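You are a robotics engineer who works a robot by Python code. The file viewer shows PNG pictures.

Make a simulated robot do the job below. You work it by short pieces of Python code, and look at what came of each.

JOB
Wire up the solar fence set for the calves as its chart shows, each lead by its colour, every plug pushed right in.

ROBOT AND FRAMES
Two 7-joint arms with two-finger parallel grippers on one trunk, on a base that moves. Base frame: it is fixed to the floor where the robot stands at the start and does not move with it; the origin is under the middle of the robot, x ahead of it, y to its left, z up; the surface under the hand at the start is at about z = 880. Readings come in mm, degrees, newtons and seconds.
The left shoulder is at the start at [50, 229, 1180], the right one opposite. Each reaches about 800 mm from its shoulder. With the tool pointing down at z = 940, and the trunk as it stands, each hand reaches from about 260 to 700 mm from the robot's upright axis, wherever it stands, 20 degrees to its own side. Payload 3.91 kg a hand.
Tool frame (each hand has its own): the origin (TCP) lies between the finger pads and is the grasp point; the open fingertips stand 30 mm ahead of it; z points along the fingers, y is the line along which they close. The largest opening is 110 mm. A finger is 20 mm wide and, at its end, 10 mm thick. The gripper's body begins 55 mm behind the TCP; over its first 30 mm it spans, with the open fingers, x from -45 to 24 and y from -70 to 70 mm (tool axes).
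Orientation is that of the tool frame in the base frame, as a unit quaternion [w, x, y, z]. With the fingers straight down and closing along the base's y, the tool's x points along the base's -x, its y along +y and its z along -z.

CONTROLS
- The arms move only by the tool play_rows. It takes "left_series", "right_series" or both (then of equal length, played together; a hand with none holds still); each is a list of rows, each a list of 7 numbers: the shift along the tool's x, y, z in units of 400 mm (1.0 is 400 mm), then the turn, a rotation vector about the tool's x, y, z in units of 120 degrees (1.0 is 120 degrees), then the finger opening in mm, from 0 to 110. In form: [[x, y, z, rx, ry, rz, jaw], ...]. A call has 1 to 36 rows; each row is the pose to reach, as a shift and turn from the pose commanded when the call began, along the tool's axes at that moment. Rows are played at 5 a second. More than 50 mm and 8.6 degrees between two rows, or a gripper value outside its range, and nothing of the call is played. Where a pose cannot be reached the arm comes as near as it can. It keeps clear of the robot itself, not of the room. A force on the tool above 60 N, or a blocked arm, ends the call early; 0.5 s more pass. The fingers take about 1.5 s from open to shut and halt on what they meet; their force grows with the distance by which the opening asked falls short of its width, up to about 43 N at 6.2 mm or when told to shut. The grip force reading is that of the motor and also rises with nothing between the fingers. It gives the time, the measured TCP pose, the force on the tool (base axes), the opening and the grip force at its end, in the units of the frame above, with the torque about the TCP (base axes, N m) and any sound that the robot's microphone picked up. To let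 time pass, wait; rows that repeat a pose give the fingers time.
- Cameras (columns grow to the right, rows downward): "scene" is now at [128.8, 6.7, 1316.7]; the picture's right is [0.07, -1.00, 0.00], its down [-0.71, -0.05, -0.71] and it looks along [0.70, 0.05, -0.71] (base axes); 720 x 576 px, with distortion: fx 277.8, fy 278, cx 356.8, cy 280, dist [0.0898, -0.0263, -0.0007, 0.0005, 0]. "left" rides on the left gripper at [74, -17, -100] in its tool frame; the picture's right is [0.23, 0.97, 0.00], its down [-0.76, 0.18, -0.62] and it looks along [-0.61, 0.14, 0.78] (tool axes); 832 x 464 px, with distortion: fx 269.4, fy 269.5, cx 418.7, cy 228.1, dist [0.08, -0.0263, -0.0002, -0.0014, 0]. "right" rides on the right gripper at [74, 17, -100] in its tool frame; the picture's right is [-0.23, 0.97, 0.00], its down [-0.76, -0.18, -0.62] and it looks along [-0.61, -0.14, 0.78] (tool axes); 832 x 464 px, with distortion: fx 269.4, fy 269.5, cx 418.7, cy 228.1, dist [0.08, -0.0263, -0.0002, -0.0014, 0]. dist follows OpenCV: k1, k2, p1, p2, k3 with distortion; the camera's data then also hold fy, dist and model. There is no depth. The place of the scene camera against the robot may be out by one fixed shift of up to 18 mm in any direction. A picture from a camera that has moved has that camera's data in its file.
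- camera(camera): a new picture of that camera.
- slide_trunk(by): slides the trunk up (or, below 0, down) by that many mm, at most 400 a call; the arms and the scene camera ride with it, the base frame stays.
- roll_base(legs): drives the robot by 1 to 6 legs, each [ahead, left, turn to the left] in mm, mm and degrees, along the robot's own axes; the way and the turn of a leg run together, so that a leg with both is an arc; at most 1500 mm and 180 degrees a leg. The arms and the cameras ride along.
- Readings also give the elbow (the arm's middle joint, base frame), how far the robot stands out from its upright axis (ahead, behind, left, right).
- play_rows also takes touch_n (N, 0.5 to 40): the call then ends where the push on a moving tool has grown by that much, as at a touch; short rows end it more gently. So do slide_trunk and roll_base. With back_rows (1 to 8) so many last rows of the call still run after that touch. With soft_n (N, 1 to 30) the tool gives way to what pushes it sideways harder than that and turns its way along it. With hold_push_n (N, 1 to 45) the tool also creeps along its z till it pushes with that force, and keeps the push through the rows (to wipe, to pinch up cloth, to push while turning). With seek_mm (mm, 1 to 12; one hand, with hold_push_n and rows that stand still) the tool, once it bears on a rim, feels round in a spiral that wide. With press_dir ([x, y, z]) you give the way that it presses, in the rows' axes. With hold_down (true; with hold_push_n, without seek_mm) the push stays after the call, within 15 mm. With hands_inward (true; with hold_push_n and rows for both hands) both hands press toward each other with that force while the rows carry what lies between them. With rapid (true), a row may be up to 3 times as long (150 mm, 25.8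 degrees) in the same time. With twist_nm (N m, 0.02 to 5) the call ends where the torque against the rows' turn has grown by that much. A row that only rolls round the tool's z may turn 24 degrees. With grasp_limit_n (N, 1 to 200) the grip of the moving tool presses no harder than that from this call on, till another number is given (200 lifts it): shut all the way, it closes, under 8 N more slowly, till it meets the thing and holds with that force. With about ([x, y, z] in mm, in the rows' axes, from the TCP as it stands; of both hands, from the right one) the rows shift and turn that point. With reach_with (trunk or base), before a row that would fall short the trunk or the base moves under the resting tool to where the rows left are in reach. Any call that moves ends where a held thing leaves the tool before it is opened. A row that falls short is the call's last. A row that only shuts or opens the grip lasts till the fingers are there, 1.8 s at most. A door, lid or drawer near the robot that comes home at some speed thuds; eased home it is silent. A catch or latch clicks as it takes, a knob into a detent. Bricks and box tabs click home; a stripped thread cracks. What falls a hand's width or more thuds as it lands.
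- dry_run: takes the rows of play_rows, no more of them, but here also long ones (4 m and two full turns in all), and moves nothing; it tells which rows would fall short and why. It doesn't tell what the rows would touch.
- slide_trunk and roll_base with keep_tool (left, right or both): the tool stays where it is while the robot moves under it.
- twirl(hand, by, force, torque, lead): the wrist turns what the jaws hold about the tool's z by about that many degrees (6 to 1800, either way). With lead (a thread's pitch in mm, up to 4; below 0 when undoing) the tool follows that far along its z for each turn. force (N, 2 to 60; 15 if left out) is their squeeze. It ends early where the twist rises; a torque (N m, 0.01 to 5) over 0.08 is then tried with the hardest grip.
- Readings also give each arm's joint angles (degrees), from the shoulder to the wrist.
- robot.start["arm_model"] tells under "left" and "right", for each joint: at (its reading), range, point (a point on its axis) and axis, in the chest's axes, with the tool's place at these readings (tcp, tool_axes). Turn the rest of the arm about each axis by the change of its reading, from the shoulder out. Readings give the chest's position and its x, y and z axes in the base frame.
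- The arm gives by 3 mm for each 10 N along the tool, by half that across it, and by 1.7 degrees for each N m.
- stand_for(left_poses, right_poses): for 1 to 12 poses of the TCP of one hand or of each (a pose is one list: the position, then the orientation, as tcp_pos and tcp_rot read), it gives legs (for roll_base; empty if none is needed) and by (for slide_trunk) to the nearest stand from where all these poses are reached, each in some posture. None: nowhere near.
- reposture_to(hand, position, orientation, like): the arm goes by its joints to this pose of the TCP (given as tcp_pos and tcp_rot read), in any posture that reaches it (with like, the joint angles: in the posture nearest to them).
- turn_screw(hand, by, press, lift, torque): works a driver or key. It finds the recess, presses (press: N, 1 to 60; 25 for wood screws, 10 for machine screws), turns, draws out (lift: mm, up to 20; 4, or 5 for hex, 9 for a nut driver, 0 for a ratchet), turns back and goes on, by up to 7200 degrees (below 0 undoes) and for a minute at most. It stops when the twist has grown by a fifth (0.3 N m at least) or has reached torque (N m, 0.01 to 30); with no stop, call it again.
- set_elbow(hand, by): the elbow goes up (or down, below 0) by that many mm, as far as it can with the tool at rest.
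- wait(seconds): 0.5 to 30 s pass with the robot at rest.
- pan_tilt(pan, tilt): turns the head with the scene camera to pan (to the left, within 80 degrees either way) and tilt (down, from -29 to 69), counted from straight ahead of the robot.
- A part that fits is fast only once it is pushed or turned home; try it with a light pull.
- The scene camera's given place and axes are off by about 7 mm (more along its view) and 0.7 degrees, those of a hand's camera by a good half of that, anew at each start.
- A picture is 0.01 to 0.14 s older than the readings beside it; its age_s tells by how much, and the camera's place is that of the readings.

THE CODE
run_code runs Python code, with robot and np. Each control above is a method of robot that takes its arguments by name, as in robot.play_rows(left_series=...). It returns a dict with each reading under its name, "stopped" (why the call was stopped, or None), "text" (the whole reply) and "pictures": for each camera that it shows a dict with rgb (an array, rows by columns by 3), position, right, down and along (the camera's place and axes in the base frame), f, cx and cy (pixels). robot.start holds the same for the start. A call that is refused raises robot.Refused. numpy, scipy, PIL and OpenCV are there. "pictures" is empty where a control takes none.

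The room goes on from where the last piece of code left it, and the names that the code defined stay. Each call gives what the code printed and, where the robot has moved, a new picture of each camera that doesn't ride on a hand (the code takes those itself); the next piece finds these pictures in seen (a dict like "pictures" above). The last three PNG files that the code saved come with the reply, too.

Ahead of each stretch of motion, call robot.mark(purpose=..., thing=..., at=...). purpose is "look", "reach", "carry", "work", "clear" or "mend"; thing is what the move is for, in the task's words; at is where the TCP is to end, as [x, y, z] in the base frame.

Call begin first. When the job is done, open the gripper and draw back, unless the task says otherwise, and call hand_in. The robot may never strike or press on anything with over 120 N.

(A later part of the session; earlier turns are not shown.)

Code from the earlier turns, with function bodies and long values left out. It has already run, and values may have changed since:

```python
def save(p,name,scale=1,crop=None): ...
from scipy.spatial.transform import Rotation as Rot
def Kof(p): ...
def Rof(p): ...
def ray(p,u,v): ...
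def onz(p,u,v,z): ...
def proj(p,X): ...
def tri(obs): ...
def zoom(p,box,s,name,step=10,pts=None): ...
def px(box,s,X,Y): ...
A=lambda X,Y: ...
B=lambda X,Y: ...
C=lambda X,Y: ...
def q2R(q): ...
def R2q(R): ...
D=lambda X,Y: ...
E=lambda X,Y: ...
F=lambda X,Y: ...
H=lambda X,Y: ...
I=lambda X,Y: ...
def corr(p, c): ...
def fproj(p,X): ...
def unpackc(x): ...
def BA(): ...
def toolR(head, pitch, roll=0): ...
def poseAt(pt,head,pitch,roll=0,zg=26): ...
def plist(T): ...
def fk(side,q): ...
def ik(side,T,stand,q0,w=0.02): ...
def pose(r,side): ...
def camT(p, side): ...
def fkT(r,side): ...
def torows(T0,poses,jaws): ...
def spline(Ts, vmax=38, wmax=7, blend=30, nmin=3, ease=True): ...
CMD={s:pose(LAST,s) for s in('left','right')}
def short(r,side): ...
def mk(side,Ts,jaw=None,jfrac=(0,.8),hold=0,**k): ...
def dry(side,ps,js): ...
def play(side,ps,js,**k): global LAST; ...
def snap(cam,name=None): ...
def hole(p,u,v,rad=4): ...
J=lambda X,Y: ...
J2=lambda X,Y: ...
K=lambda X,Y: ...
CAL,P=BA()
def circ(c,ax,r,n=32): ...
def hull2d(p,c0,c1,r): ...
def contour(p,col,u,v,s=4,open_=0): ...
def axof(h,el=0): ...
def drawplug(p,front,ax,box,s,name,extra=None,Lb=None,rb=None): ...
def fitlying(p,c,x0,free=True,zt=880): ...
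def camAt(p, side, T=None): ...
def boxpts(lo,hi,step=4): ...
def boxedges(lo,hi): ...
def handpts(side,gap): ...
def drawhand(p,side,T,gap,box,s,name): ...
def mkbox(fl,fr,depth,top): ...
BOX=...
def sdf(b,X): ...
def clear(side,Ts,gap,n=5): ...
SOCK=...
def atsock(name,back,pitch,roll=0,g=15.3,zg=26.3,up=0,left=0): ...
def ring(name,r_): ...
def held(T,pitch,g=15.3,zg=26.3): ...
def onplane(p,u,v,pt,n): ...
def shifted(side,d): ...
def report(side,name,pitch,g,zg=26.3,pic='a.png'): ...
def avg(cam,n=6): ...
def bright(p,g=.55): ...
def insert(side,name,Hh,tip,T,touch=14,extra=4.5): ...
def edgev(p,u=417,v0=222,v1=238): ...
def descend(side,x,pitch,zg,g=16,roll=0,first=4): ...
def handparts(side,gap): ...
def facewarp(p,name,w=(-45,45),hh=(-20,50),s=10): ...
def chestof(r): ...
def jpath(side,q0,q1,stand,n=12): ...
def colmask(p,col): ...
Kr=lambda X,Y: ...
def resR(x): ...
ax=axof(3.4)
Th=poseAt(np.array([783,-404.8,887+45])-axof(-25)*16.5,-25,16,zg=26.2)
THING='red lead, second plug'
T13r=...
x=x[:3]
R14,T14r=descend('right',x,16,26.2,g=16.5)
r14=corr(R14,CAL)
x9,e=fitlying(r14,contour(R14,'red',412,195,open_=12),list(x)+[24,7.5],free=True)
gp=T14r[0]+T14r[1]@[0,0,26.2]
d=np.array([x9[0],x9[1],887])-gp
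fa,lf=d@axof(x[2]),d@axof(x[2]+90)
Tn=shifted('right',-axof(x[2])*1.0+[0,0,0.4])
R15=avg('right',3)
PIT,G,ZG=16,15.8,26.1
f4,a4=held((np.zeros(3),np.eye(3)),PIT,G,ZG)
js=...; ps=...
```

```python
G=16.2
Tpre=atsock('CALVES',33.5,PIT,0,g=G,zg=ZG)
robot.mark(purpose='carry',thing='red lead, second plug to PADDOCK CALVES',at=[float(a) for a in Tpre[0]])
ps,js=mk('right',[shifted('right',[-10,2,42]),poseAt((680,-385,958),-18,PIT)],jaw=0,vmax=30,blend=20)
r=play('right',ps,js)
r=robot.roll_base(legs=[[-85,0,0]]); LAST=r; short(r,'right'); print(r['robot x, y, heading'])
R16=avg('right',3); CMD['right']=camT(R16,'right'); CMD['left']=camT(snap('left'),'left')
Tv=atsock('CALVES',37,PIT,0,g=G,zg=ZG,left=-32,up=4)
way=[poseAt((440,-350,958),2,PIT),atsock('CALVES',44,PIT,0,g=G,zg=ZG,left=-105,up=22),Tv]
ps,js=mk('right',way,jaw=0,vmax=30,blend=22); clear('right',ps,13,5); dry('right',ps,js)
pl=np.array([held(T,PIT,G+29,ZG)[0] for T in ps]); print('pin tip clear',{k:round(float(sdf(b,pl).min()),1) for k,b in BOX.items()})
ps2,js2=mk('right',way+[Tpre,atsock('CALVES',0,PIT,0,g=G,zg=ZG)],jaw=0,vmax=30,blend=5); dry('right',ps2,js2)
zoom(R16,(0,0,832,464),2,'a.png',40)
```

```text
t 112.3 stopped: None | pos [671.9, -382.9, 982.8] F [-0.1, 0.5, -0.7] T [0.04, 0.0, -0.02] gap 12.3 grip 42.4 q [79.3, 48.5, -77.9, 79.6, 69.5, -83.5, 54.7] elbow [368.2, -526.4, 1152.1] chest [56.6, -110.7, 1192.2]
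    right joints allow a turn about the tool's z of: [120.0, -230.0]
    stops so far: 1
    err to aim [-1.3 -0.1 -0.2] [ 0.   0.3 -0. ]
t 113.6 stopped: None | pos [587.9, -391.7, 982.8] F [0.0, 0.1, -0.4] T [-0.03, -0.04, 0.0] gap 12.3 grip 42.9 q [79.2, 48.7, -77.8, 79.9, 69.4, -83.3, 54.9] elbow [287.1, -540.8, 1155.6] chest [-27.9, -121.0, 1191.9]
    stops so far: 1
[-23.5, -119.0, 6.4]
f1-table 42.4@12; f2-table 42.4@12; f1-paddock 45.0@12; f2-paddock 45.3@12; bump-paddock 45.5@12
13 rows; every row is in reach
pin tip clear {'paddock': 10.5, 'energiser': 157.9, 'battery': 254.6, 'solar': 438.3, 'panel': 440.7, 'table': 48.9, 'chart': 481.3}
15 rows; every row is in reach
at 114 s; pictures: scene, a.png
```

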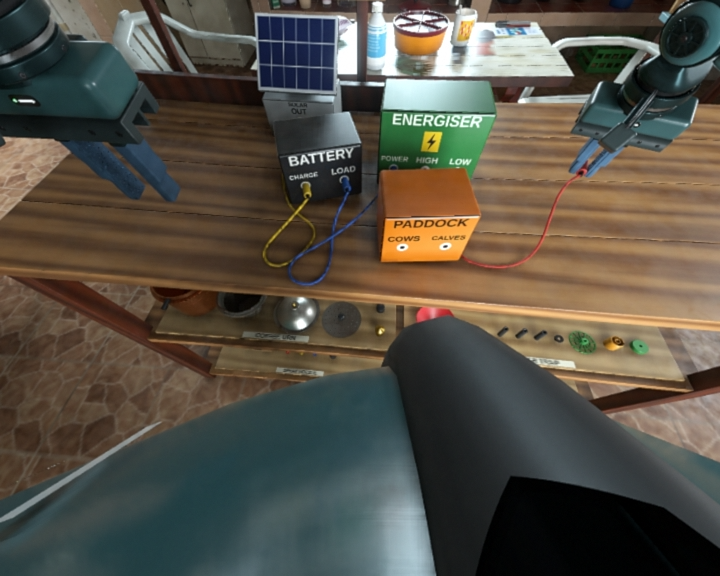

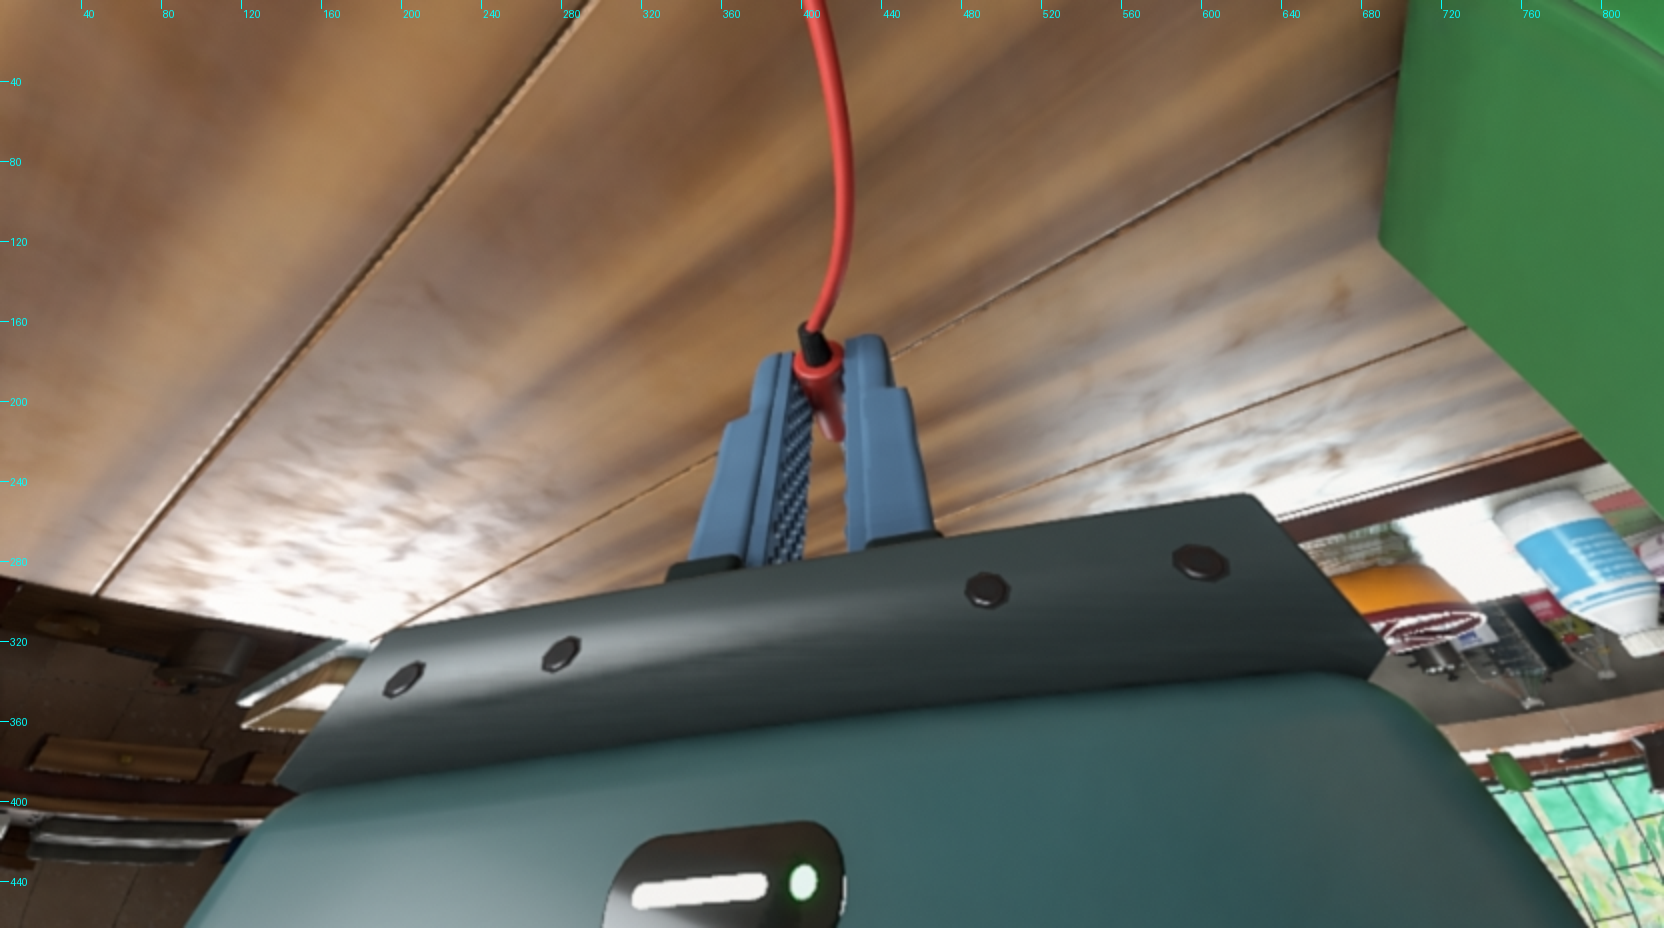

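```python
r=play('right',ps,js)
R17=avg('right',3); T17r=camT(R17,'right'); print(T17r[0]-Tv[0]); r17=corr(R17,CAL)
f,a=held(T17r,PIT,G,ZG)
drawplug(r17,f,a,(380,150,510,270),9,'a.png',extra=[ring('CALVES',3.6),ring('CALVES',9)])
zoom(R17,(0,0,832,464),2,'b.png',40)
S13=avg('scene',3); drawplug(corr(S13,CAL),f,a,(420,220,520,310),10,'c.png',extra=[ring('CALVES',9)])
```

```text
t 116.7 stopped: None | pos [363.3, -221.8, 953.9] F [0.6, 0.3, 0.0] T [-0.01, -0.03, -0.03] gap 12.3 grip 43.1 q [71.9, 47.1, -82.1, 130.3, 61.8, -89.9, 76.5] elbow [283.9, -530.2, 1122.1] chest [-29.8, -119.8, 1189.3]
    right joints allow a turn about the tool's z of: [110.0, -260.0]
    stops so far: 1
    err to aim [ 0.6  2.1 -0.1] [ 0.3  0.1 -0.2]
[ 0.9 -0.8 -0.4]
at 117 s; pictures: scene, a.png, b.png, c.png
```

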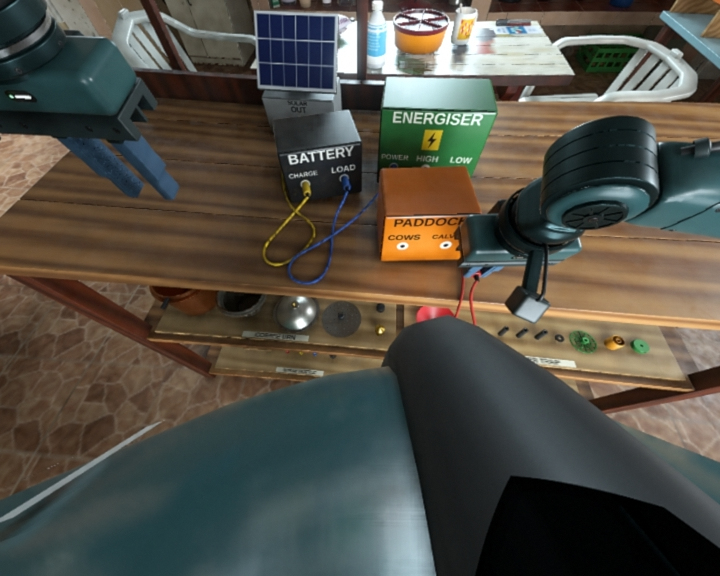

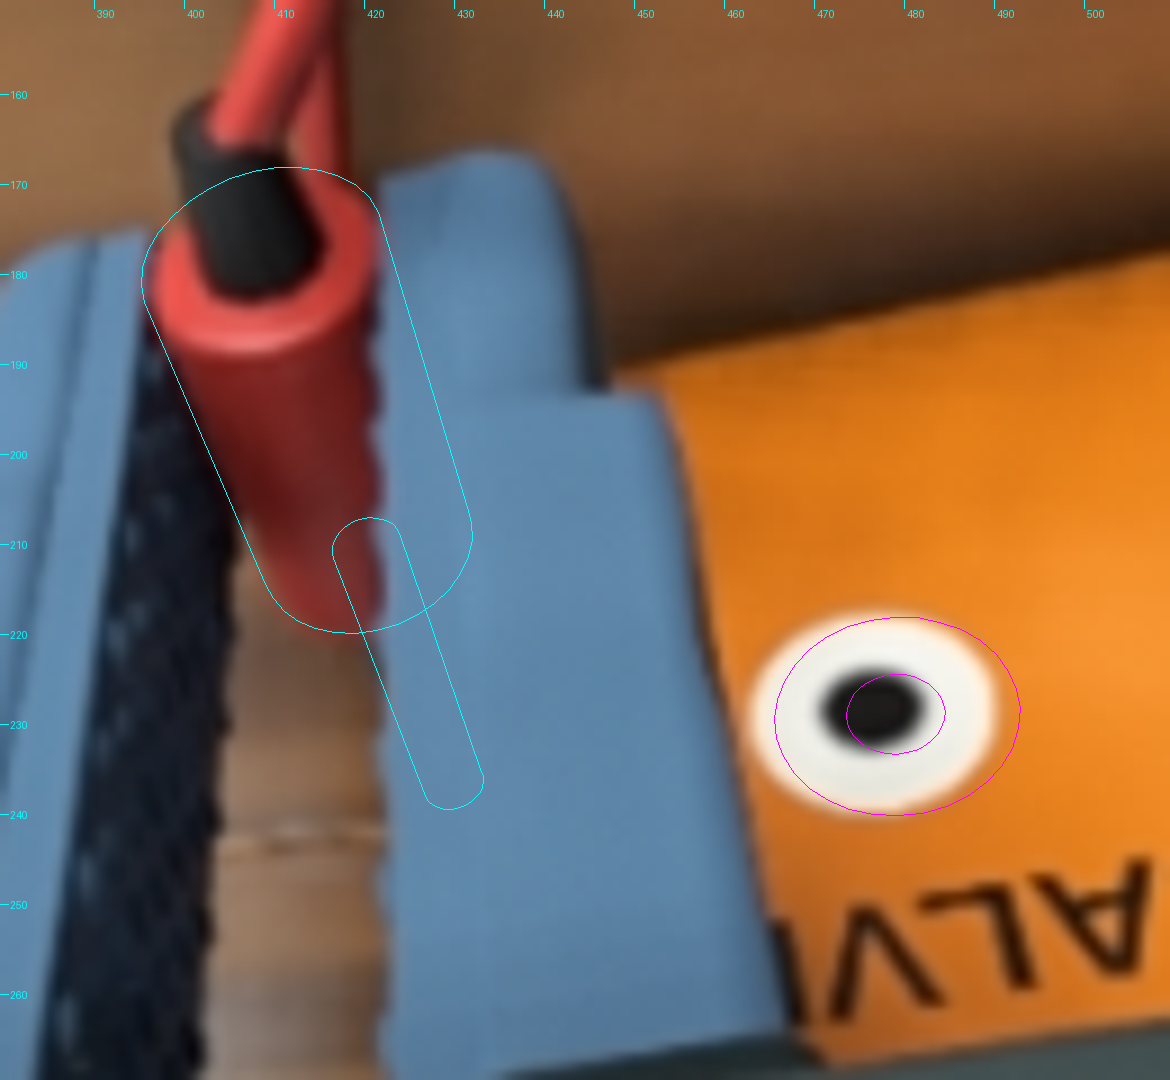

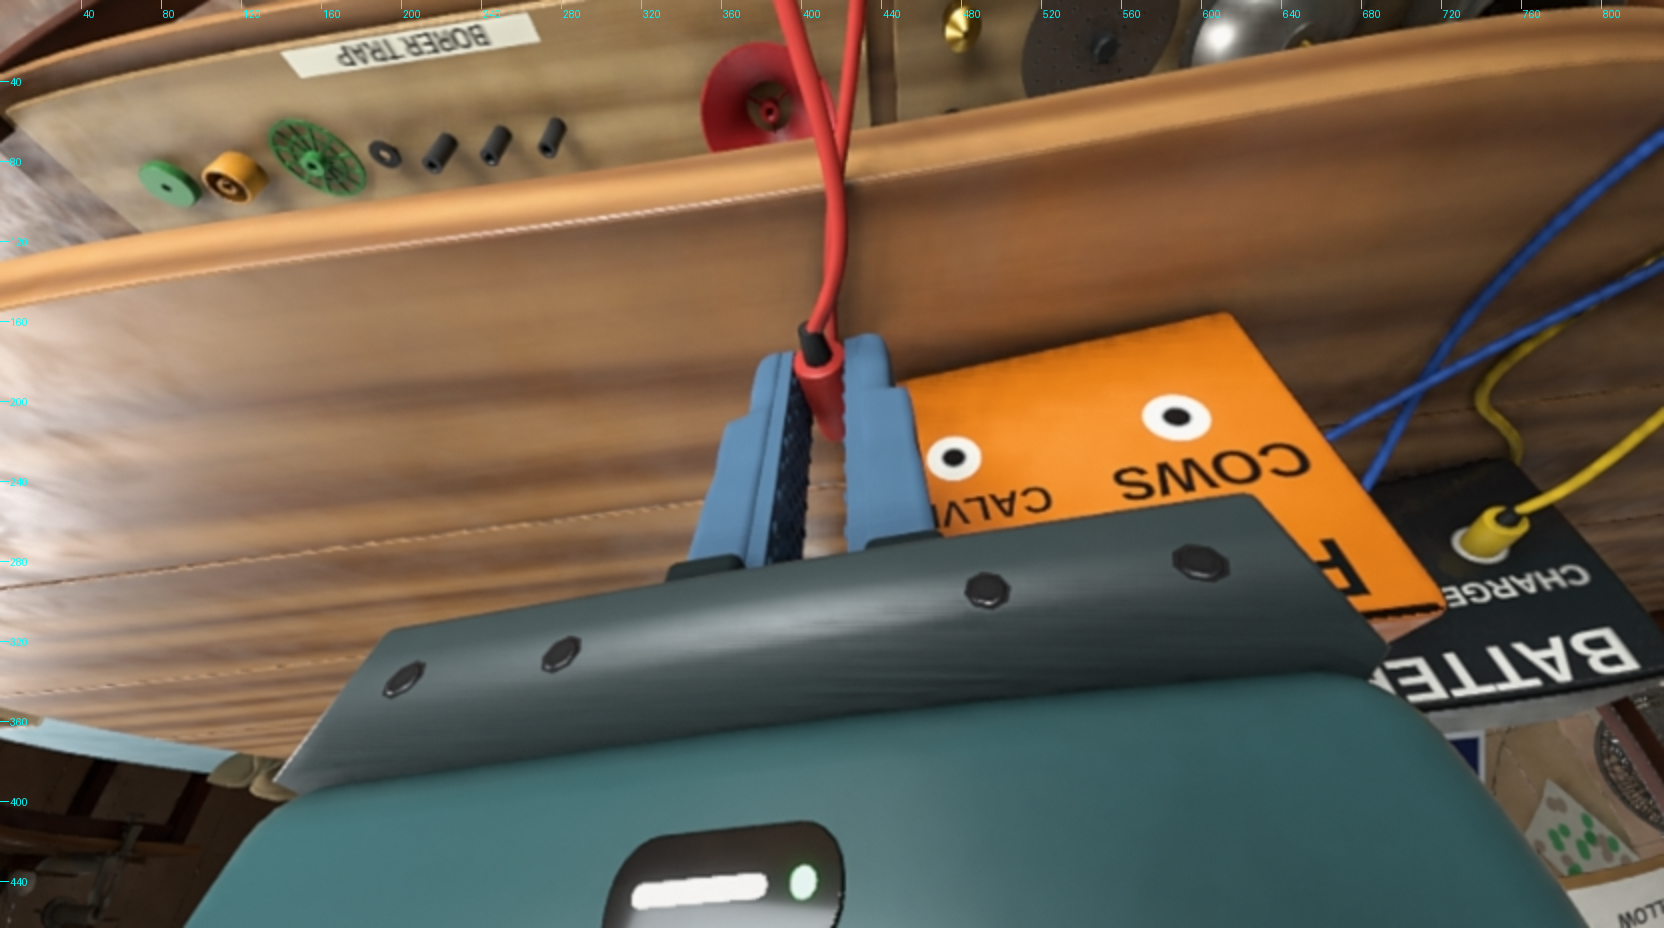

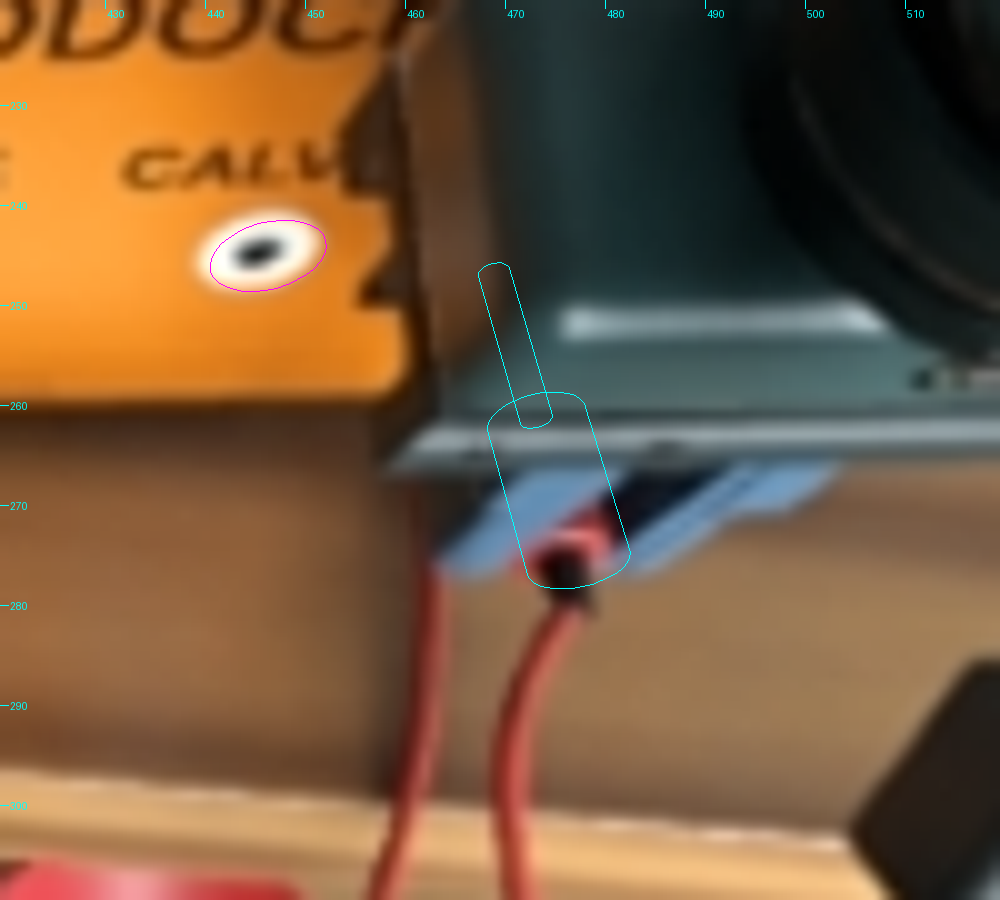

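```python
hC=hole(R17,476.3,228.3,7); hW=hole(R17,588,208,8)
for z in (924,925,926):
    a_,b_=onz(r17,*hC,z),onz(r17,*hW,z); print(z,a_,np.linalg.norm(a_-b_),np.degrees(np.arctan2(*(b_-a_)[[1,0]]))-90)
print('plane',onplane(r17,*hC,SOCK['CALVES'][0],axof(11.2)))
a_=onz(r17,*px((0,0),2,905,380),880); b_=onz(r17,*px((0,0),2,1215,313),880); print('bottom edge',np.degrees(np.arctan2(*(b_-a_)[[1,0]]))-90,(a_-onz(r17,*hC,925))@axof(11.2))
Hc=onz(r17,*hC,924.9); SOCK['CALVES']=(Hc,11.1)
CMD['right']=T17r
Tpre=atsock('CALVES',33.5,PIT,0,g=G,zg=ZG)
ps,js=mk('right',[Tpre],jaw=0,vmax=14)
r=play('right',ps,js)
R18=avg('right',4); T18r=camT(R18,'right'); print(T18r[0]-Tpre[0],np.degrees(Rot.from_matrix(T18r[1]@Tpre[1].T).as_rotvec())); r18=corr(R18,CAL)
f,a=held(T18r,PIT,G,ZG)
W17=onplane(r17,*hW,Hc,axof(11.1)); hW2=hole(R18,*fproj(r18,W17)[0],8); dH=onplane(r18,*hW2,Hc,axof(11.1))-W17; print('COWS shift',dH)
drawplug(r18,f,a,(380,150,510,270),9,'a.png',extra=[ring('CALVES',3.6),ring('CALVES',9)])
```

```text
924 [ 416.2 -182.3  924. ] 69.6174390204609 10.721219745753643
925 [ 414.8 -182.7  925. ] 68.95172448134029 10.721219745753586
926 [ 413.3 -183.1  926. ] 68.28600994221972 10.721219745753586
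plane [ 416.  -182.3  924.2]
bottom edge 10.861500359263047 6.048677437825749
t 118.0 stopped: None | pos [359.4, -191.6, 950.0] F [-0.4, -0.5, -0.5] T [-0.04, 0.0, -0.01] gap 12.3 grip 42.9 q [72.1, 40.2, -83.8, 128.0, 60.1, -91.8, 80.8] elbow [301.8, -501.0, 1117.5] chest [-28.5, -119.7, 1190.0]
    right joints allow a turn about the tool's z of: [110.0, -270.0]
    stops so far: 1
    err to aim [0.3 2.  0. ] [-0.4  0.1 -0. ]
[-1.6  0.9  1.2] [-0.3 -0.1  0.1]
COWS shift [-0.5  2.4 -0.1]
at 118 s; pictures: scene, a.png
```

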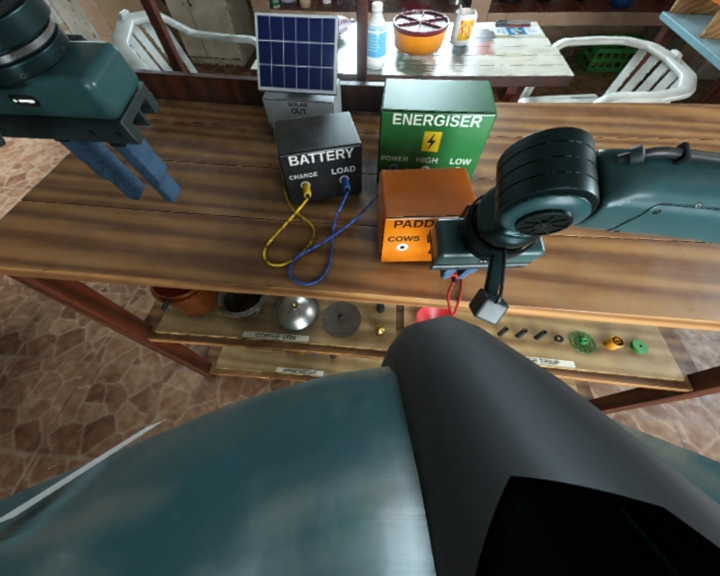

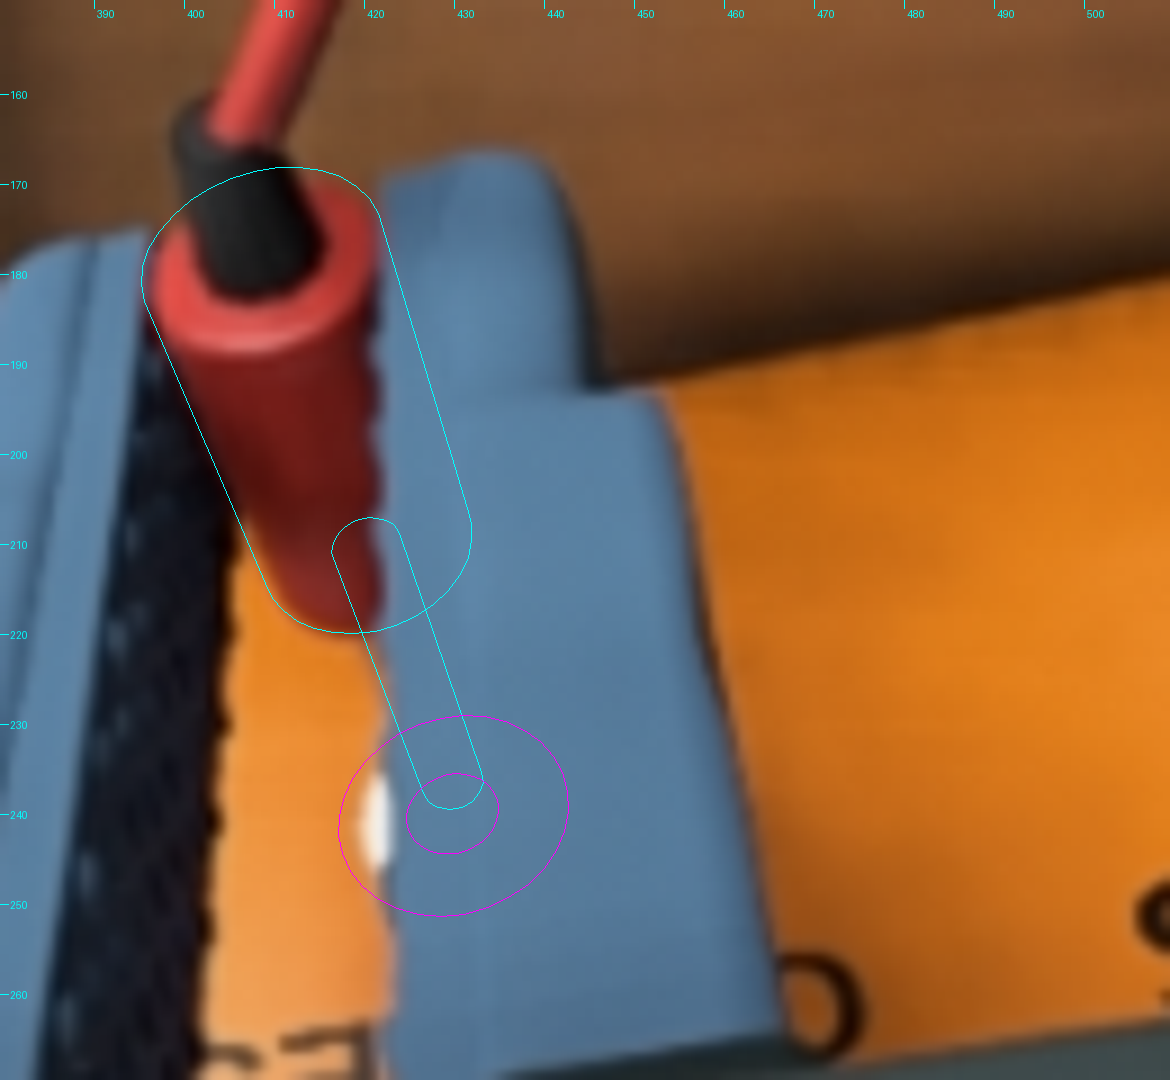

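```python
hu=fproj(r18,Hc)[0]+[2.5,-0.3]; Hh=onz(r18,*hu,925.4); SOCK['CALVES']=(Hh,11.0); ax=axof(11.0)
tip=f+a*29; d=Hh-tip; along=d@ax; lat=d-along*ax; print(along,lat)
robot.mark(purpose='work',thing='red plug into PADDOCK CALVES',at=[float(x) for x in T18r[0]+d+ax*29])
Rk=CMD['right'][1]
ps=[shifted('right',lat+ax*t) for t in [1,2.5,4,5.5,7,9,11.5,14,17,20,23]]
r=play('right',ps,[0]*len(ps),touch_n=7.5); CMD['right']=(CMD['right'][0],Rk)
R19,T19r=report('right','CALVES',PIT,G,ZG)
```

```text
5.2940725391229995 [-0.1  0.7 -0.7]
t 120.5 stopped: None | pos [379.4, -187.3, 950.4] F [-3.8, -0.6, 2.7] T [-0.02, 0.0, 0.0] gap 12.3 grip 43.2 q [72.4, 38.9, -83.3, 123.6, 60.7, -90.8, 77.7] elbow [305.3, -495.4, 1116.6] chest [-29.0, -119.8, 1190.1]
    right joints allow a turn about the tool's z of: [110.0, -260.0]
    stops so far: 1
    err to aim [-2.1  1.2  1.1] [-0.4  0.1 -0. ]
body front to face: cam 11.7, tcp 11.9 left -0.1 up -0.7 push 3.8
at 120 s; pictures: scene, a.png
```

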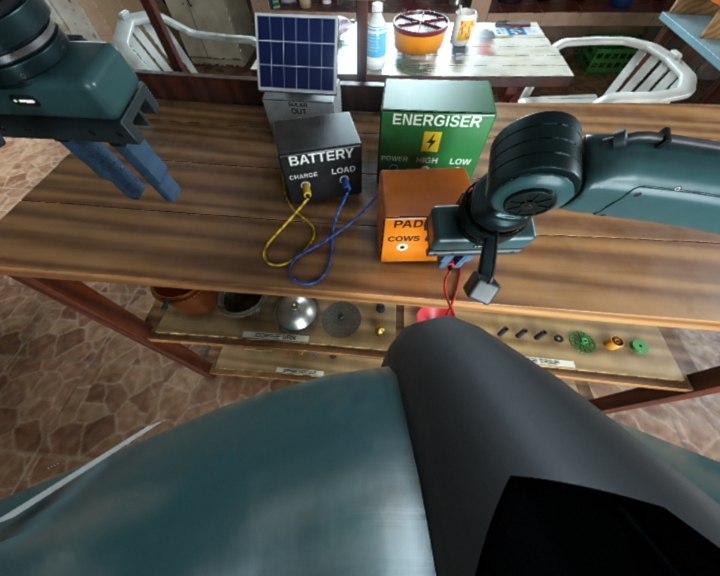

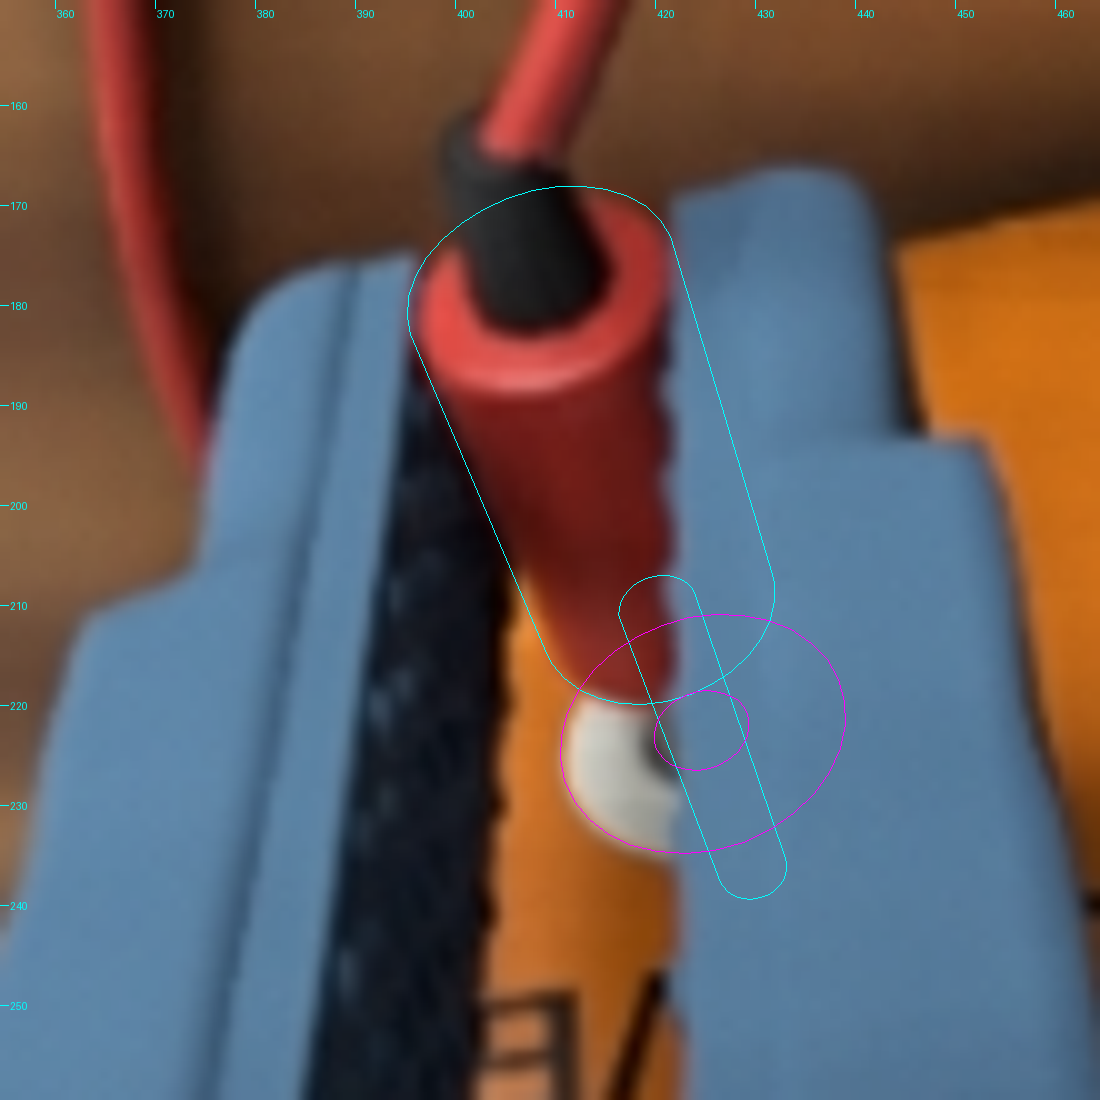

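```python
ps=[shifted('right',ax*t+[0,0,.6]) for t in [2.5,5.5,8.5,11]+list(np.arange(12.6,23,1.6))]
r=play('right',ps,[0]*len(ps),touch_n=9); CMD['right']=(CMD['right'][0],Rk)
R20,T20r=report('right','CALVES',PIT,G,ZG); R20=avg('right',3); edgev(R20,417,214,230)
S14=avg('scene',3); s14=corr(S14,CAL); s13=corr(S13,CAL)
print([onz(s_,*hole(s_,402,247,3),923.5) for s_ in (s13,s14)])
```

```text
t 121.8 stopped: stopped in row 4 (right hand): the force on the tool changed by as much as was asked; the commanded pose now lies on the row's line, as far along as the tool got | pos [382.9, -185.8, 949.2] F [-0.8, -1.0, 1.8] T [0.0, -0.11, -0.03] gap 12.3 grip 42.9 q [72.6, 38.6, -83.0, 122.4, 61.2, -90.8, 76.8] elbow [307.4, -493.0, 1117.4] chest [-28.5, -119.8, 1190.0]
    right joints allow a turn about the tool's z of: [110.0, -260.0]
    stops so far: 1
    stopped in row 4 (right hand): the force on the tool changed by as much as was asked; the commanded pose now lies on the row's line, as far along as the tool got
    err to aim [-20.4  -1.6  -0.7] [-0.5  0.5 -0.2]
body front to face: cam 6.6, tcp 8.3 left 1.6 up 0.2 push 1.0
214:117,39,33 215:120,41,35 216:123,41,35 217:124,41,35 218:122,42,35 219:118,47,40 220:119,67,60 221:108,80,74 222:102,91,86 223:106,103,99 224:113,112,107 225:114,114,107 226:115,115,108 227:115,114,108 228:114,112,106 229:113,110,102
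[array([ 403.9, -110.7,  923.5]), array([ 404.6, -110.9,  923.5])]
at 122 s; pictures: scene, a.png
```

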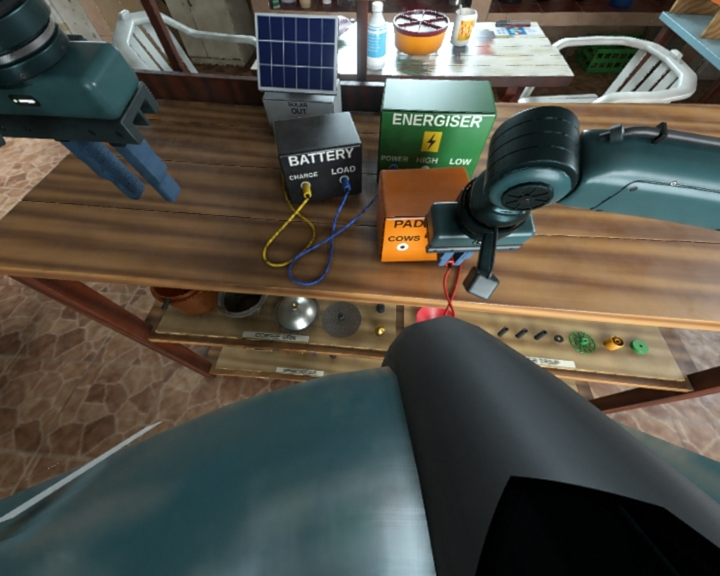

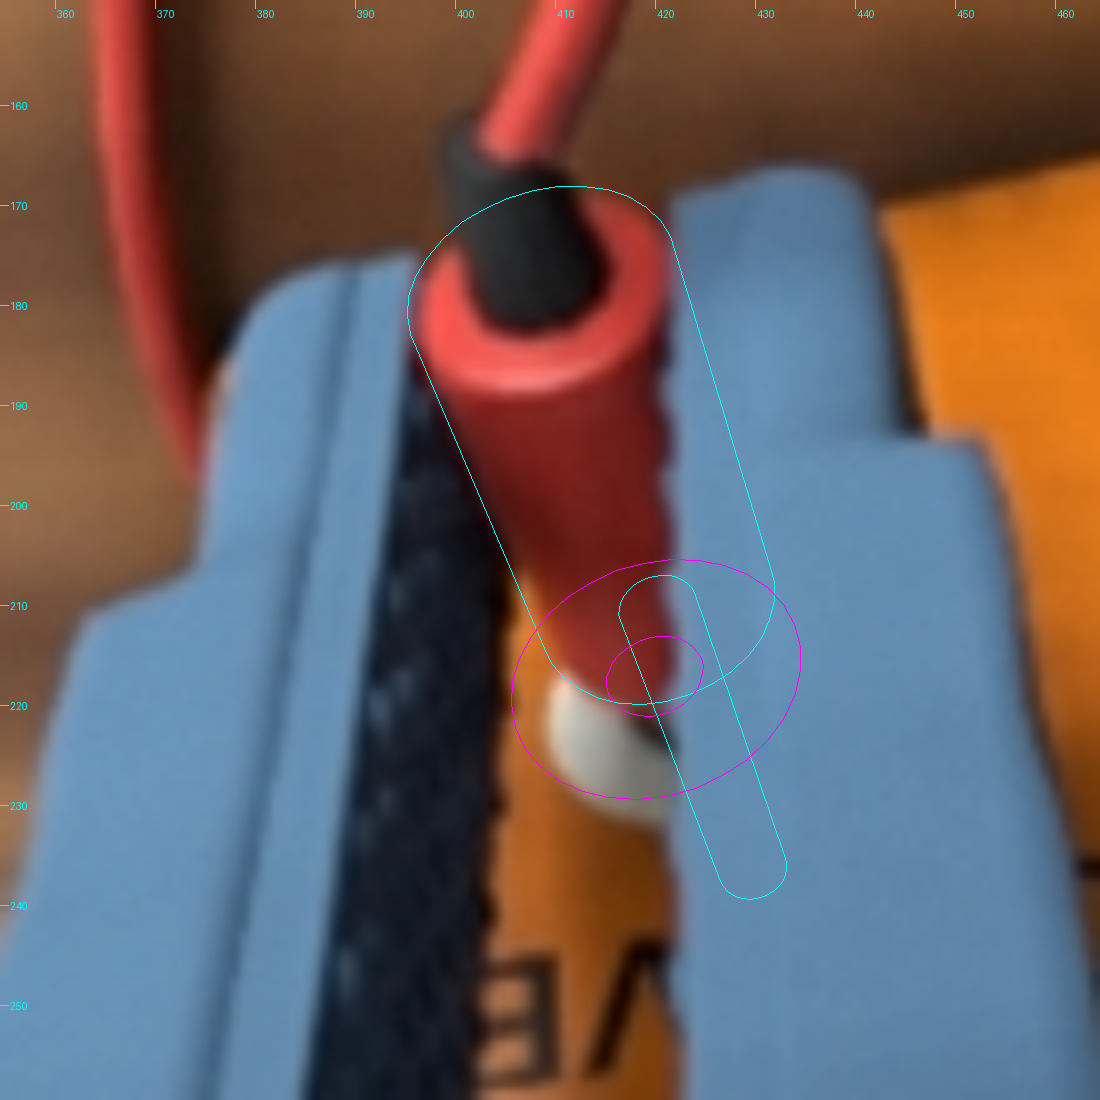

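```python
r=robot.wait(seconds=1); short(r,'right'); LAST=r
def edgefit(p,c,u0,u1,vguess):
    pts=[]
    for u in range(u0,u1,4):
        v0=int(vguess(u)); col=p['rgb'][v0-8:v0+9,u-1:u+2,0].astype(float).mean(1); lo,hi=col[:5].min(),col[-4:].mean(); t=(lo+hi)/2
        i=np.where((col[:-1]<t)&(col[1:]>=t))[0]
        if len(i): i=i[-1]; pts.append(onz(c,u,v0-8+i+(t-col[i])/(col[i+1]-col[i]),883))
    pts=np.array(pts); k=np.polyfit(pts[:,1],pts[:,0],1); return -np.degrees(np.arctan(k[0])),np.polyval(k,-150)
for nm,p in (('R18',R18),('R19',R19),('R20',R20)):
    c=corr(p,CAL); T=camT(p,'right'); e=fproj(c,np.array([Hc+axof(11)*2+axof(101)*t-[0,0,43] for t in np.linspace(10,95,12)]))
    print(nm,edgefit(p,c,int(e[1,0]),int(e[-1,0]),lambda u:np.interp(u,e[:,0],e[:,1])),'pin heading/elev',np.degrees(np.arctan2(held(T,PIT)[1][1],held(T,PIT)[1][0])),np.degrees(np.arcsin(held(T,PIT)[1][2])))
zoom(R20,(0,0,832,464),2,'b.png',40)
```

```text
t 122.8 stopped: None | pos [382.6, -185.9, 948.7] F [3.7, 0.7, -1.0] T [0.0, -0.04, 0.02] gap 12.3 grip 43.6 q [72.4, 38.8, -83.1, 122.9, 60.4, -90.7, 77.2] elbow [305.7, -493.9, 1118.5] chest [-28.1, -119.6, 1190.0]
    left_mean force: [-0.09, 0.04, -0.01]
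    right_mean force: [2.35, 0.15, -0.59]
    stops so far: 1
R18 (np.float64(10.833641262747209), np.float64(412.00561131549586)) pin heading/elev 11.152114079268571 0.0012091663153420726
R19 (np.float64(11.031823006332376), np.float64(412.59755297933646)) pin heading/elev 11.120004803977459 -0.12271475822103728
R20 (np.float64(10.972560812393317), np.float64(413.88679732091623)) pin heading/elev 11.088747516619051 -0.32847651867449884
at 123 s; pictures: scene, b.png
```

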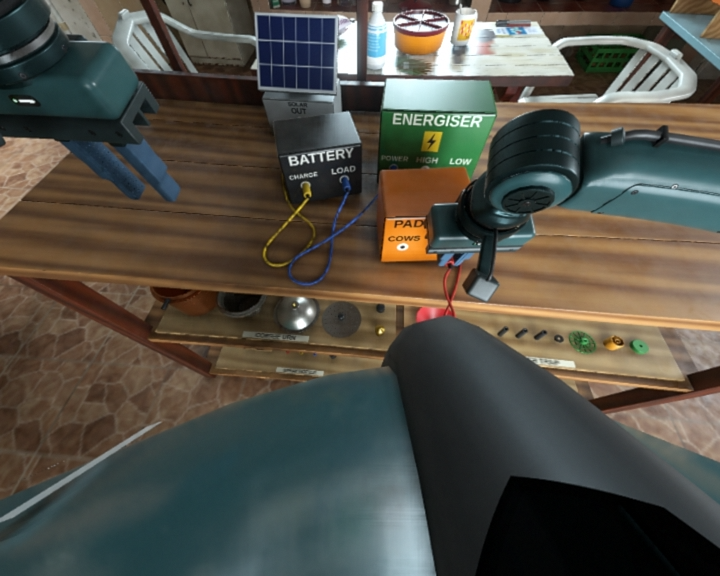

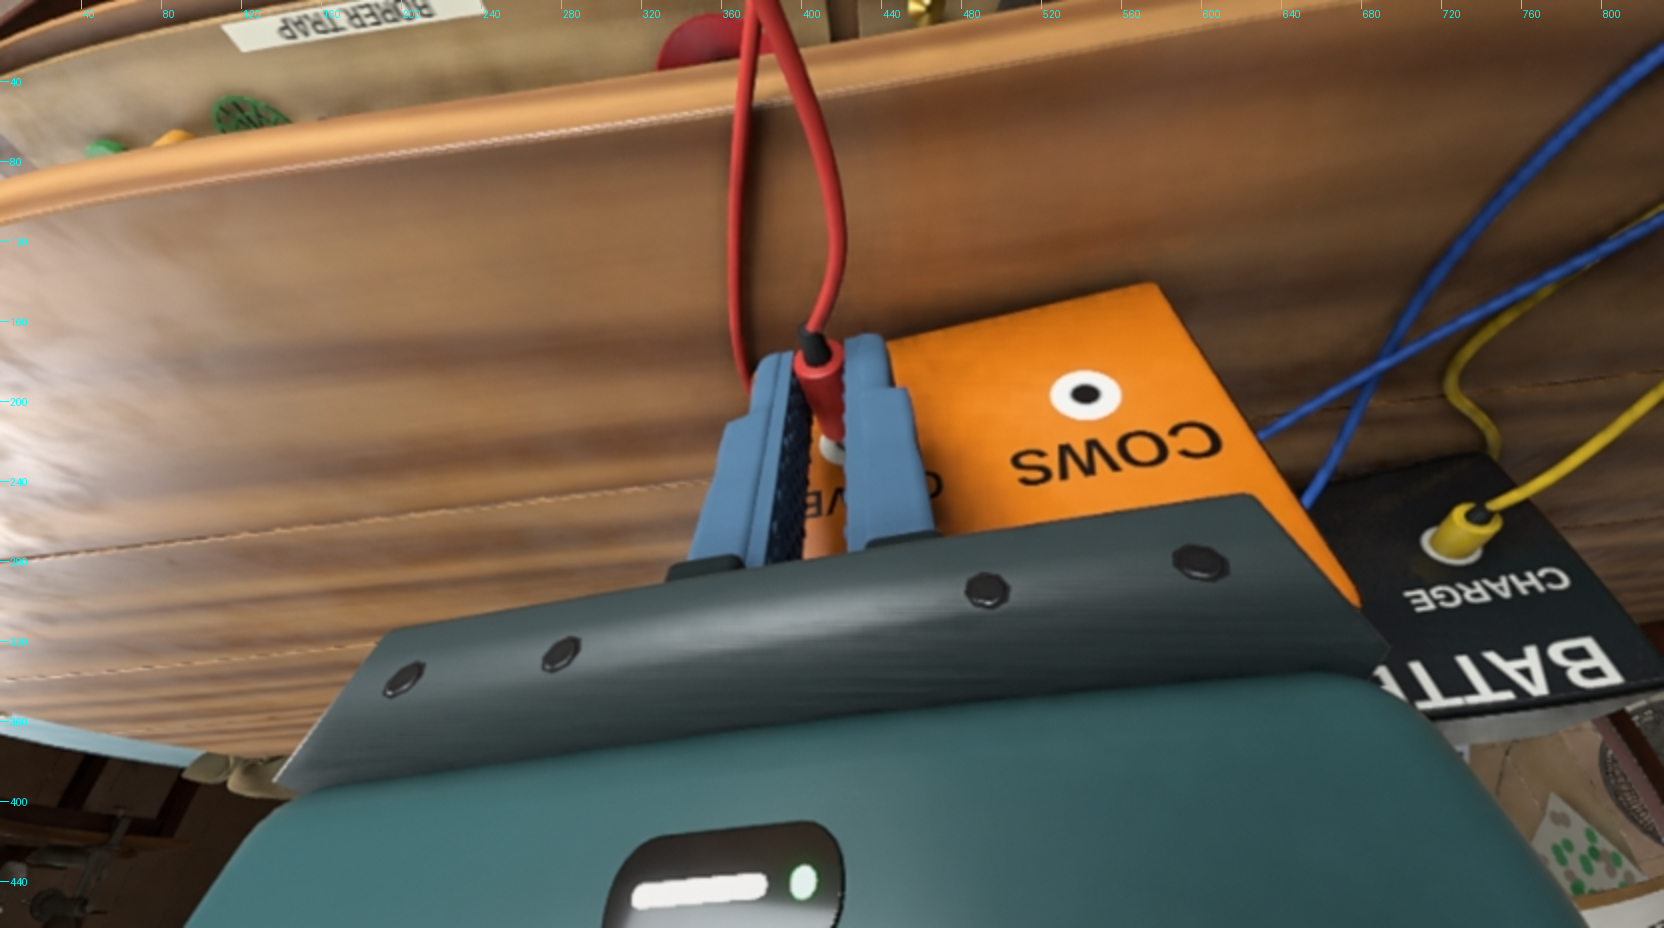

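```python
robot.mark(purpose='work',thing='red plug home in PADDOCK CALVES',at=[float(x) for x in T20r[0]+ax*8.5])
ps=[shifted('right',ax*t+[0,0,.4]) for t in np.arange(1.5,21.1,1.5)]
r=play('right',ps,[0]*len(ps),touch_n=18); CMD['right']=(CMD['right'][0],Rk)
R21,T21r=report('right','CALVES',PIT,G,ZG); R21=avg('right',3); edgev(R21,417,214,230)
S15=avg('scene',3); s15=corr(S15,CAL)
print([onz(s_,*hole(s_,402,246.5,3),923.5) for s_ in (s13,s14,s15)])
```

```text
t 126.0 stopped: None | pos [400.9, -182.8, 949.8] F [-6.9, -3.3, 0.7] T [-0.1, 0.18, 0.11] gap 12.3 grip 43.0 q [72.8, 37.7, -82.6, 118.8, 61.6, -90.1, 74.0] elbow [309.9, -489.5, 1119.0] chest [-28.8, -119.8, 1190.0]
    right joints allow a turn about the tool's z of: [120.0, -260.0]
    heard: snap
    stops so far: 1
    err to aim [-2.6 -1.   0.2] [-0.7  0.5  0.3]
body front to face: cam -8.9, tcp -9.9 left 0.5 up -0.7 push 7.4
214:100,33,29 215:101,34,31 216:99,32,29 217:97,32,29 218:93,31,29 219:85,32,29 220:82,43,40 221:83,63,58 222:80,72,67 223:80,72,65 224:76,59,49 225:65,38,20 226:66,32,6 227:70,33,4 228:72,34,3 229:73,34,3
[array([ 403.9, -110.7,  923.5]), array([ 404.6, -110.9,  923.5]), array([ 410.5, -110.4,  923.5])]
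at 126 s; pictures: scene, a.png
```

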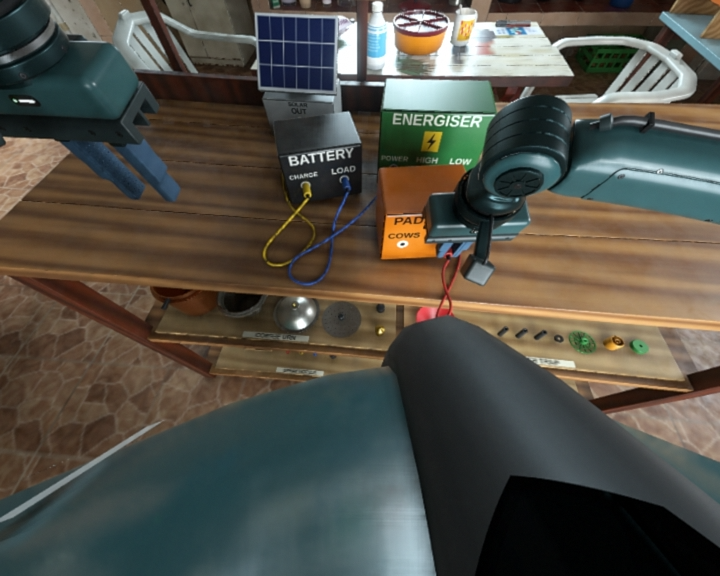

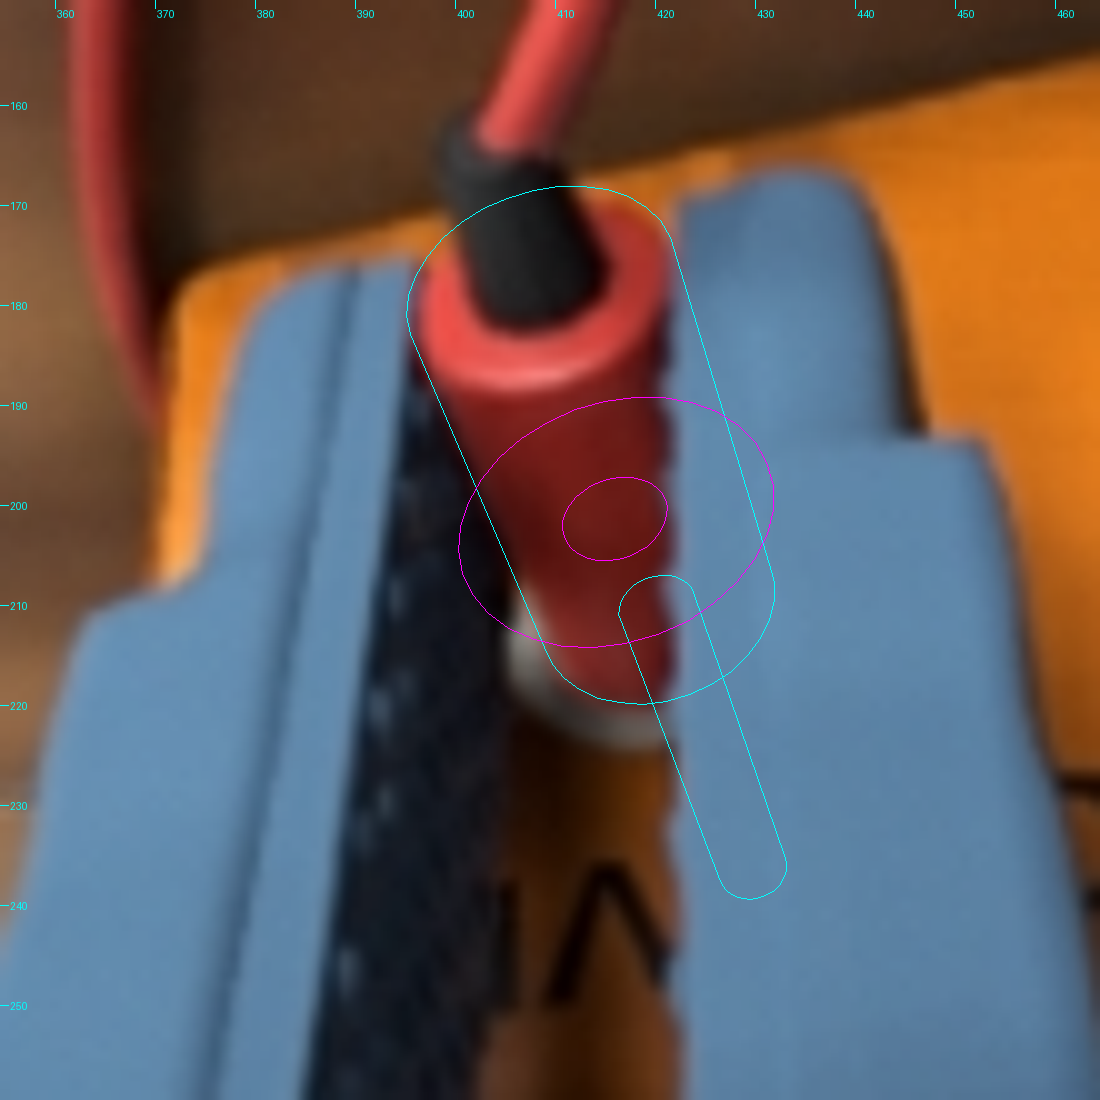

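```python
c=corr(R21,CAL); Hn=Hc+axof(11)*10
e=fproj(c,np.array([Hn+axof(14)*2+axof(104)*t-[0,0,43] for t in np.linspace(10,95,12)]))
print('heading',edgefit(R21,c,int(e[1,0]),int(e[-1,0]),lambda u:np.interp(u,e[:,0],e[:,1])))
zoom(R21,(0,0,832,464),2,'b.png',40,e)
BOX['paddock']=mkbox((403,-78),(436,-210),110,990)
CMD['left']=camT(snap('left'),'left')
Tl=poseAt((474,-112,996),-72,8,zg=30)
ps,js=mk('left',[poseAt((440,-40,1055),-55,8,zg=30),poseAt((472,-106,1025),-72,8,zg=30),Tl],jaw=6,vmax=38,wmax=7.5,blend=18)
clear('left',ps,10,4); dry('left',ps,js)
from scipy.spatial import cKDTree
Rpts=np.vstack([T21r[0]+X@T21r[1].T for X in handpts('right',13).values()]); kd=cKDTree(Rpts); Lp_=np.vstack(list(handpts('left',10).values()))
print('hand to hand',min(kd.query(T[0]+Lp_@T[1].T)[0].min() for T in ps[-8:]))
```

```text
heading (np.float64(12.707143272271269), np.float64(420.0176871239335))
f1-paddock 4.6@13; f2-paddock 4.6@13; f1u-paddock 22.3@13; f2u-paddock 22.3@13
14 rows; every row is in reach
hand to hand 15.542322273763011
at 126 s; pictures: scene, b.png
```

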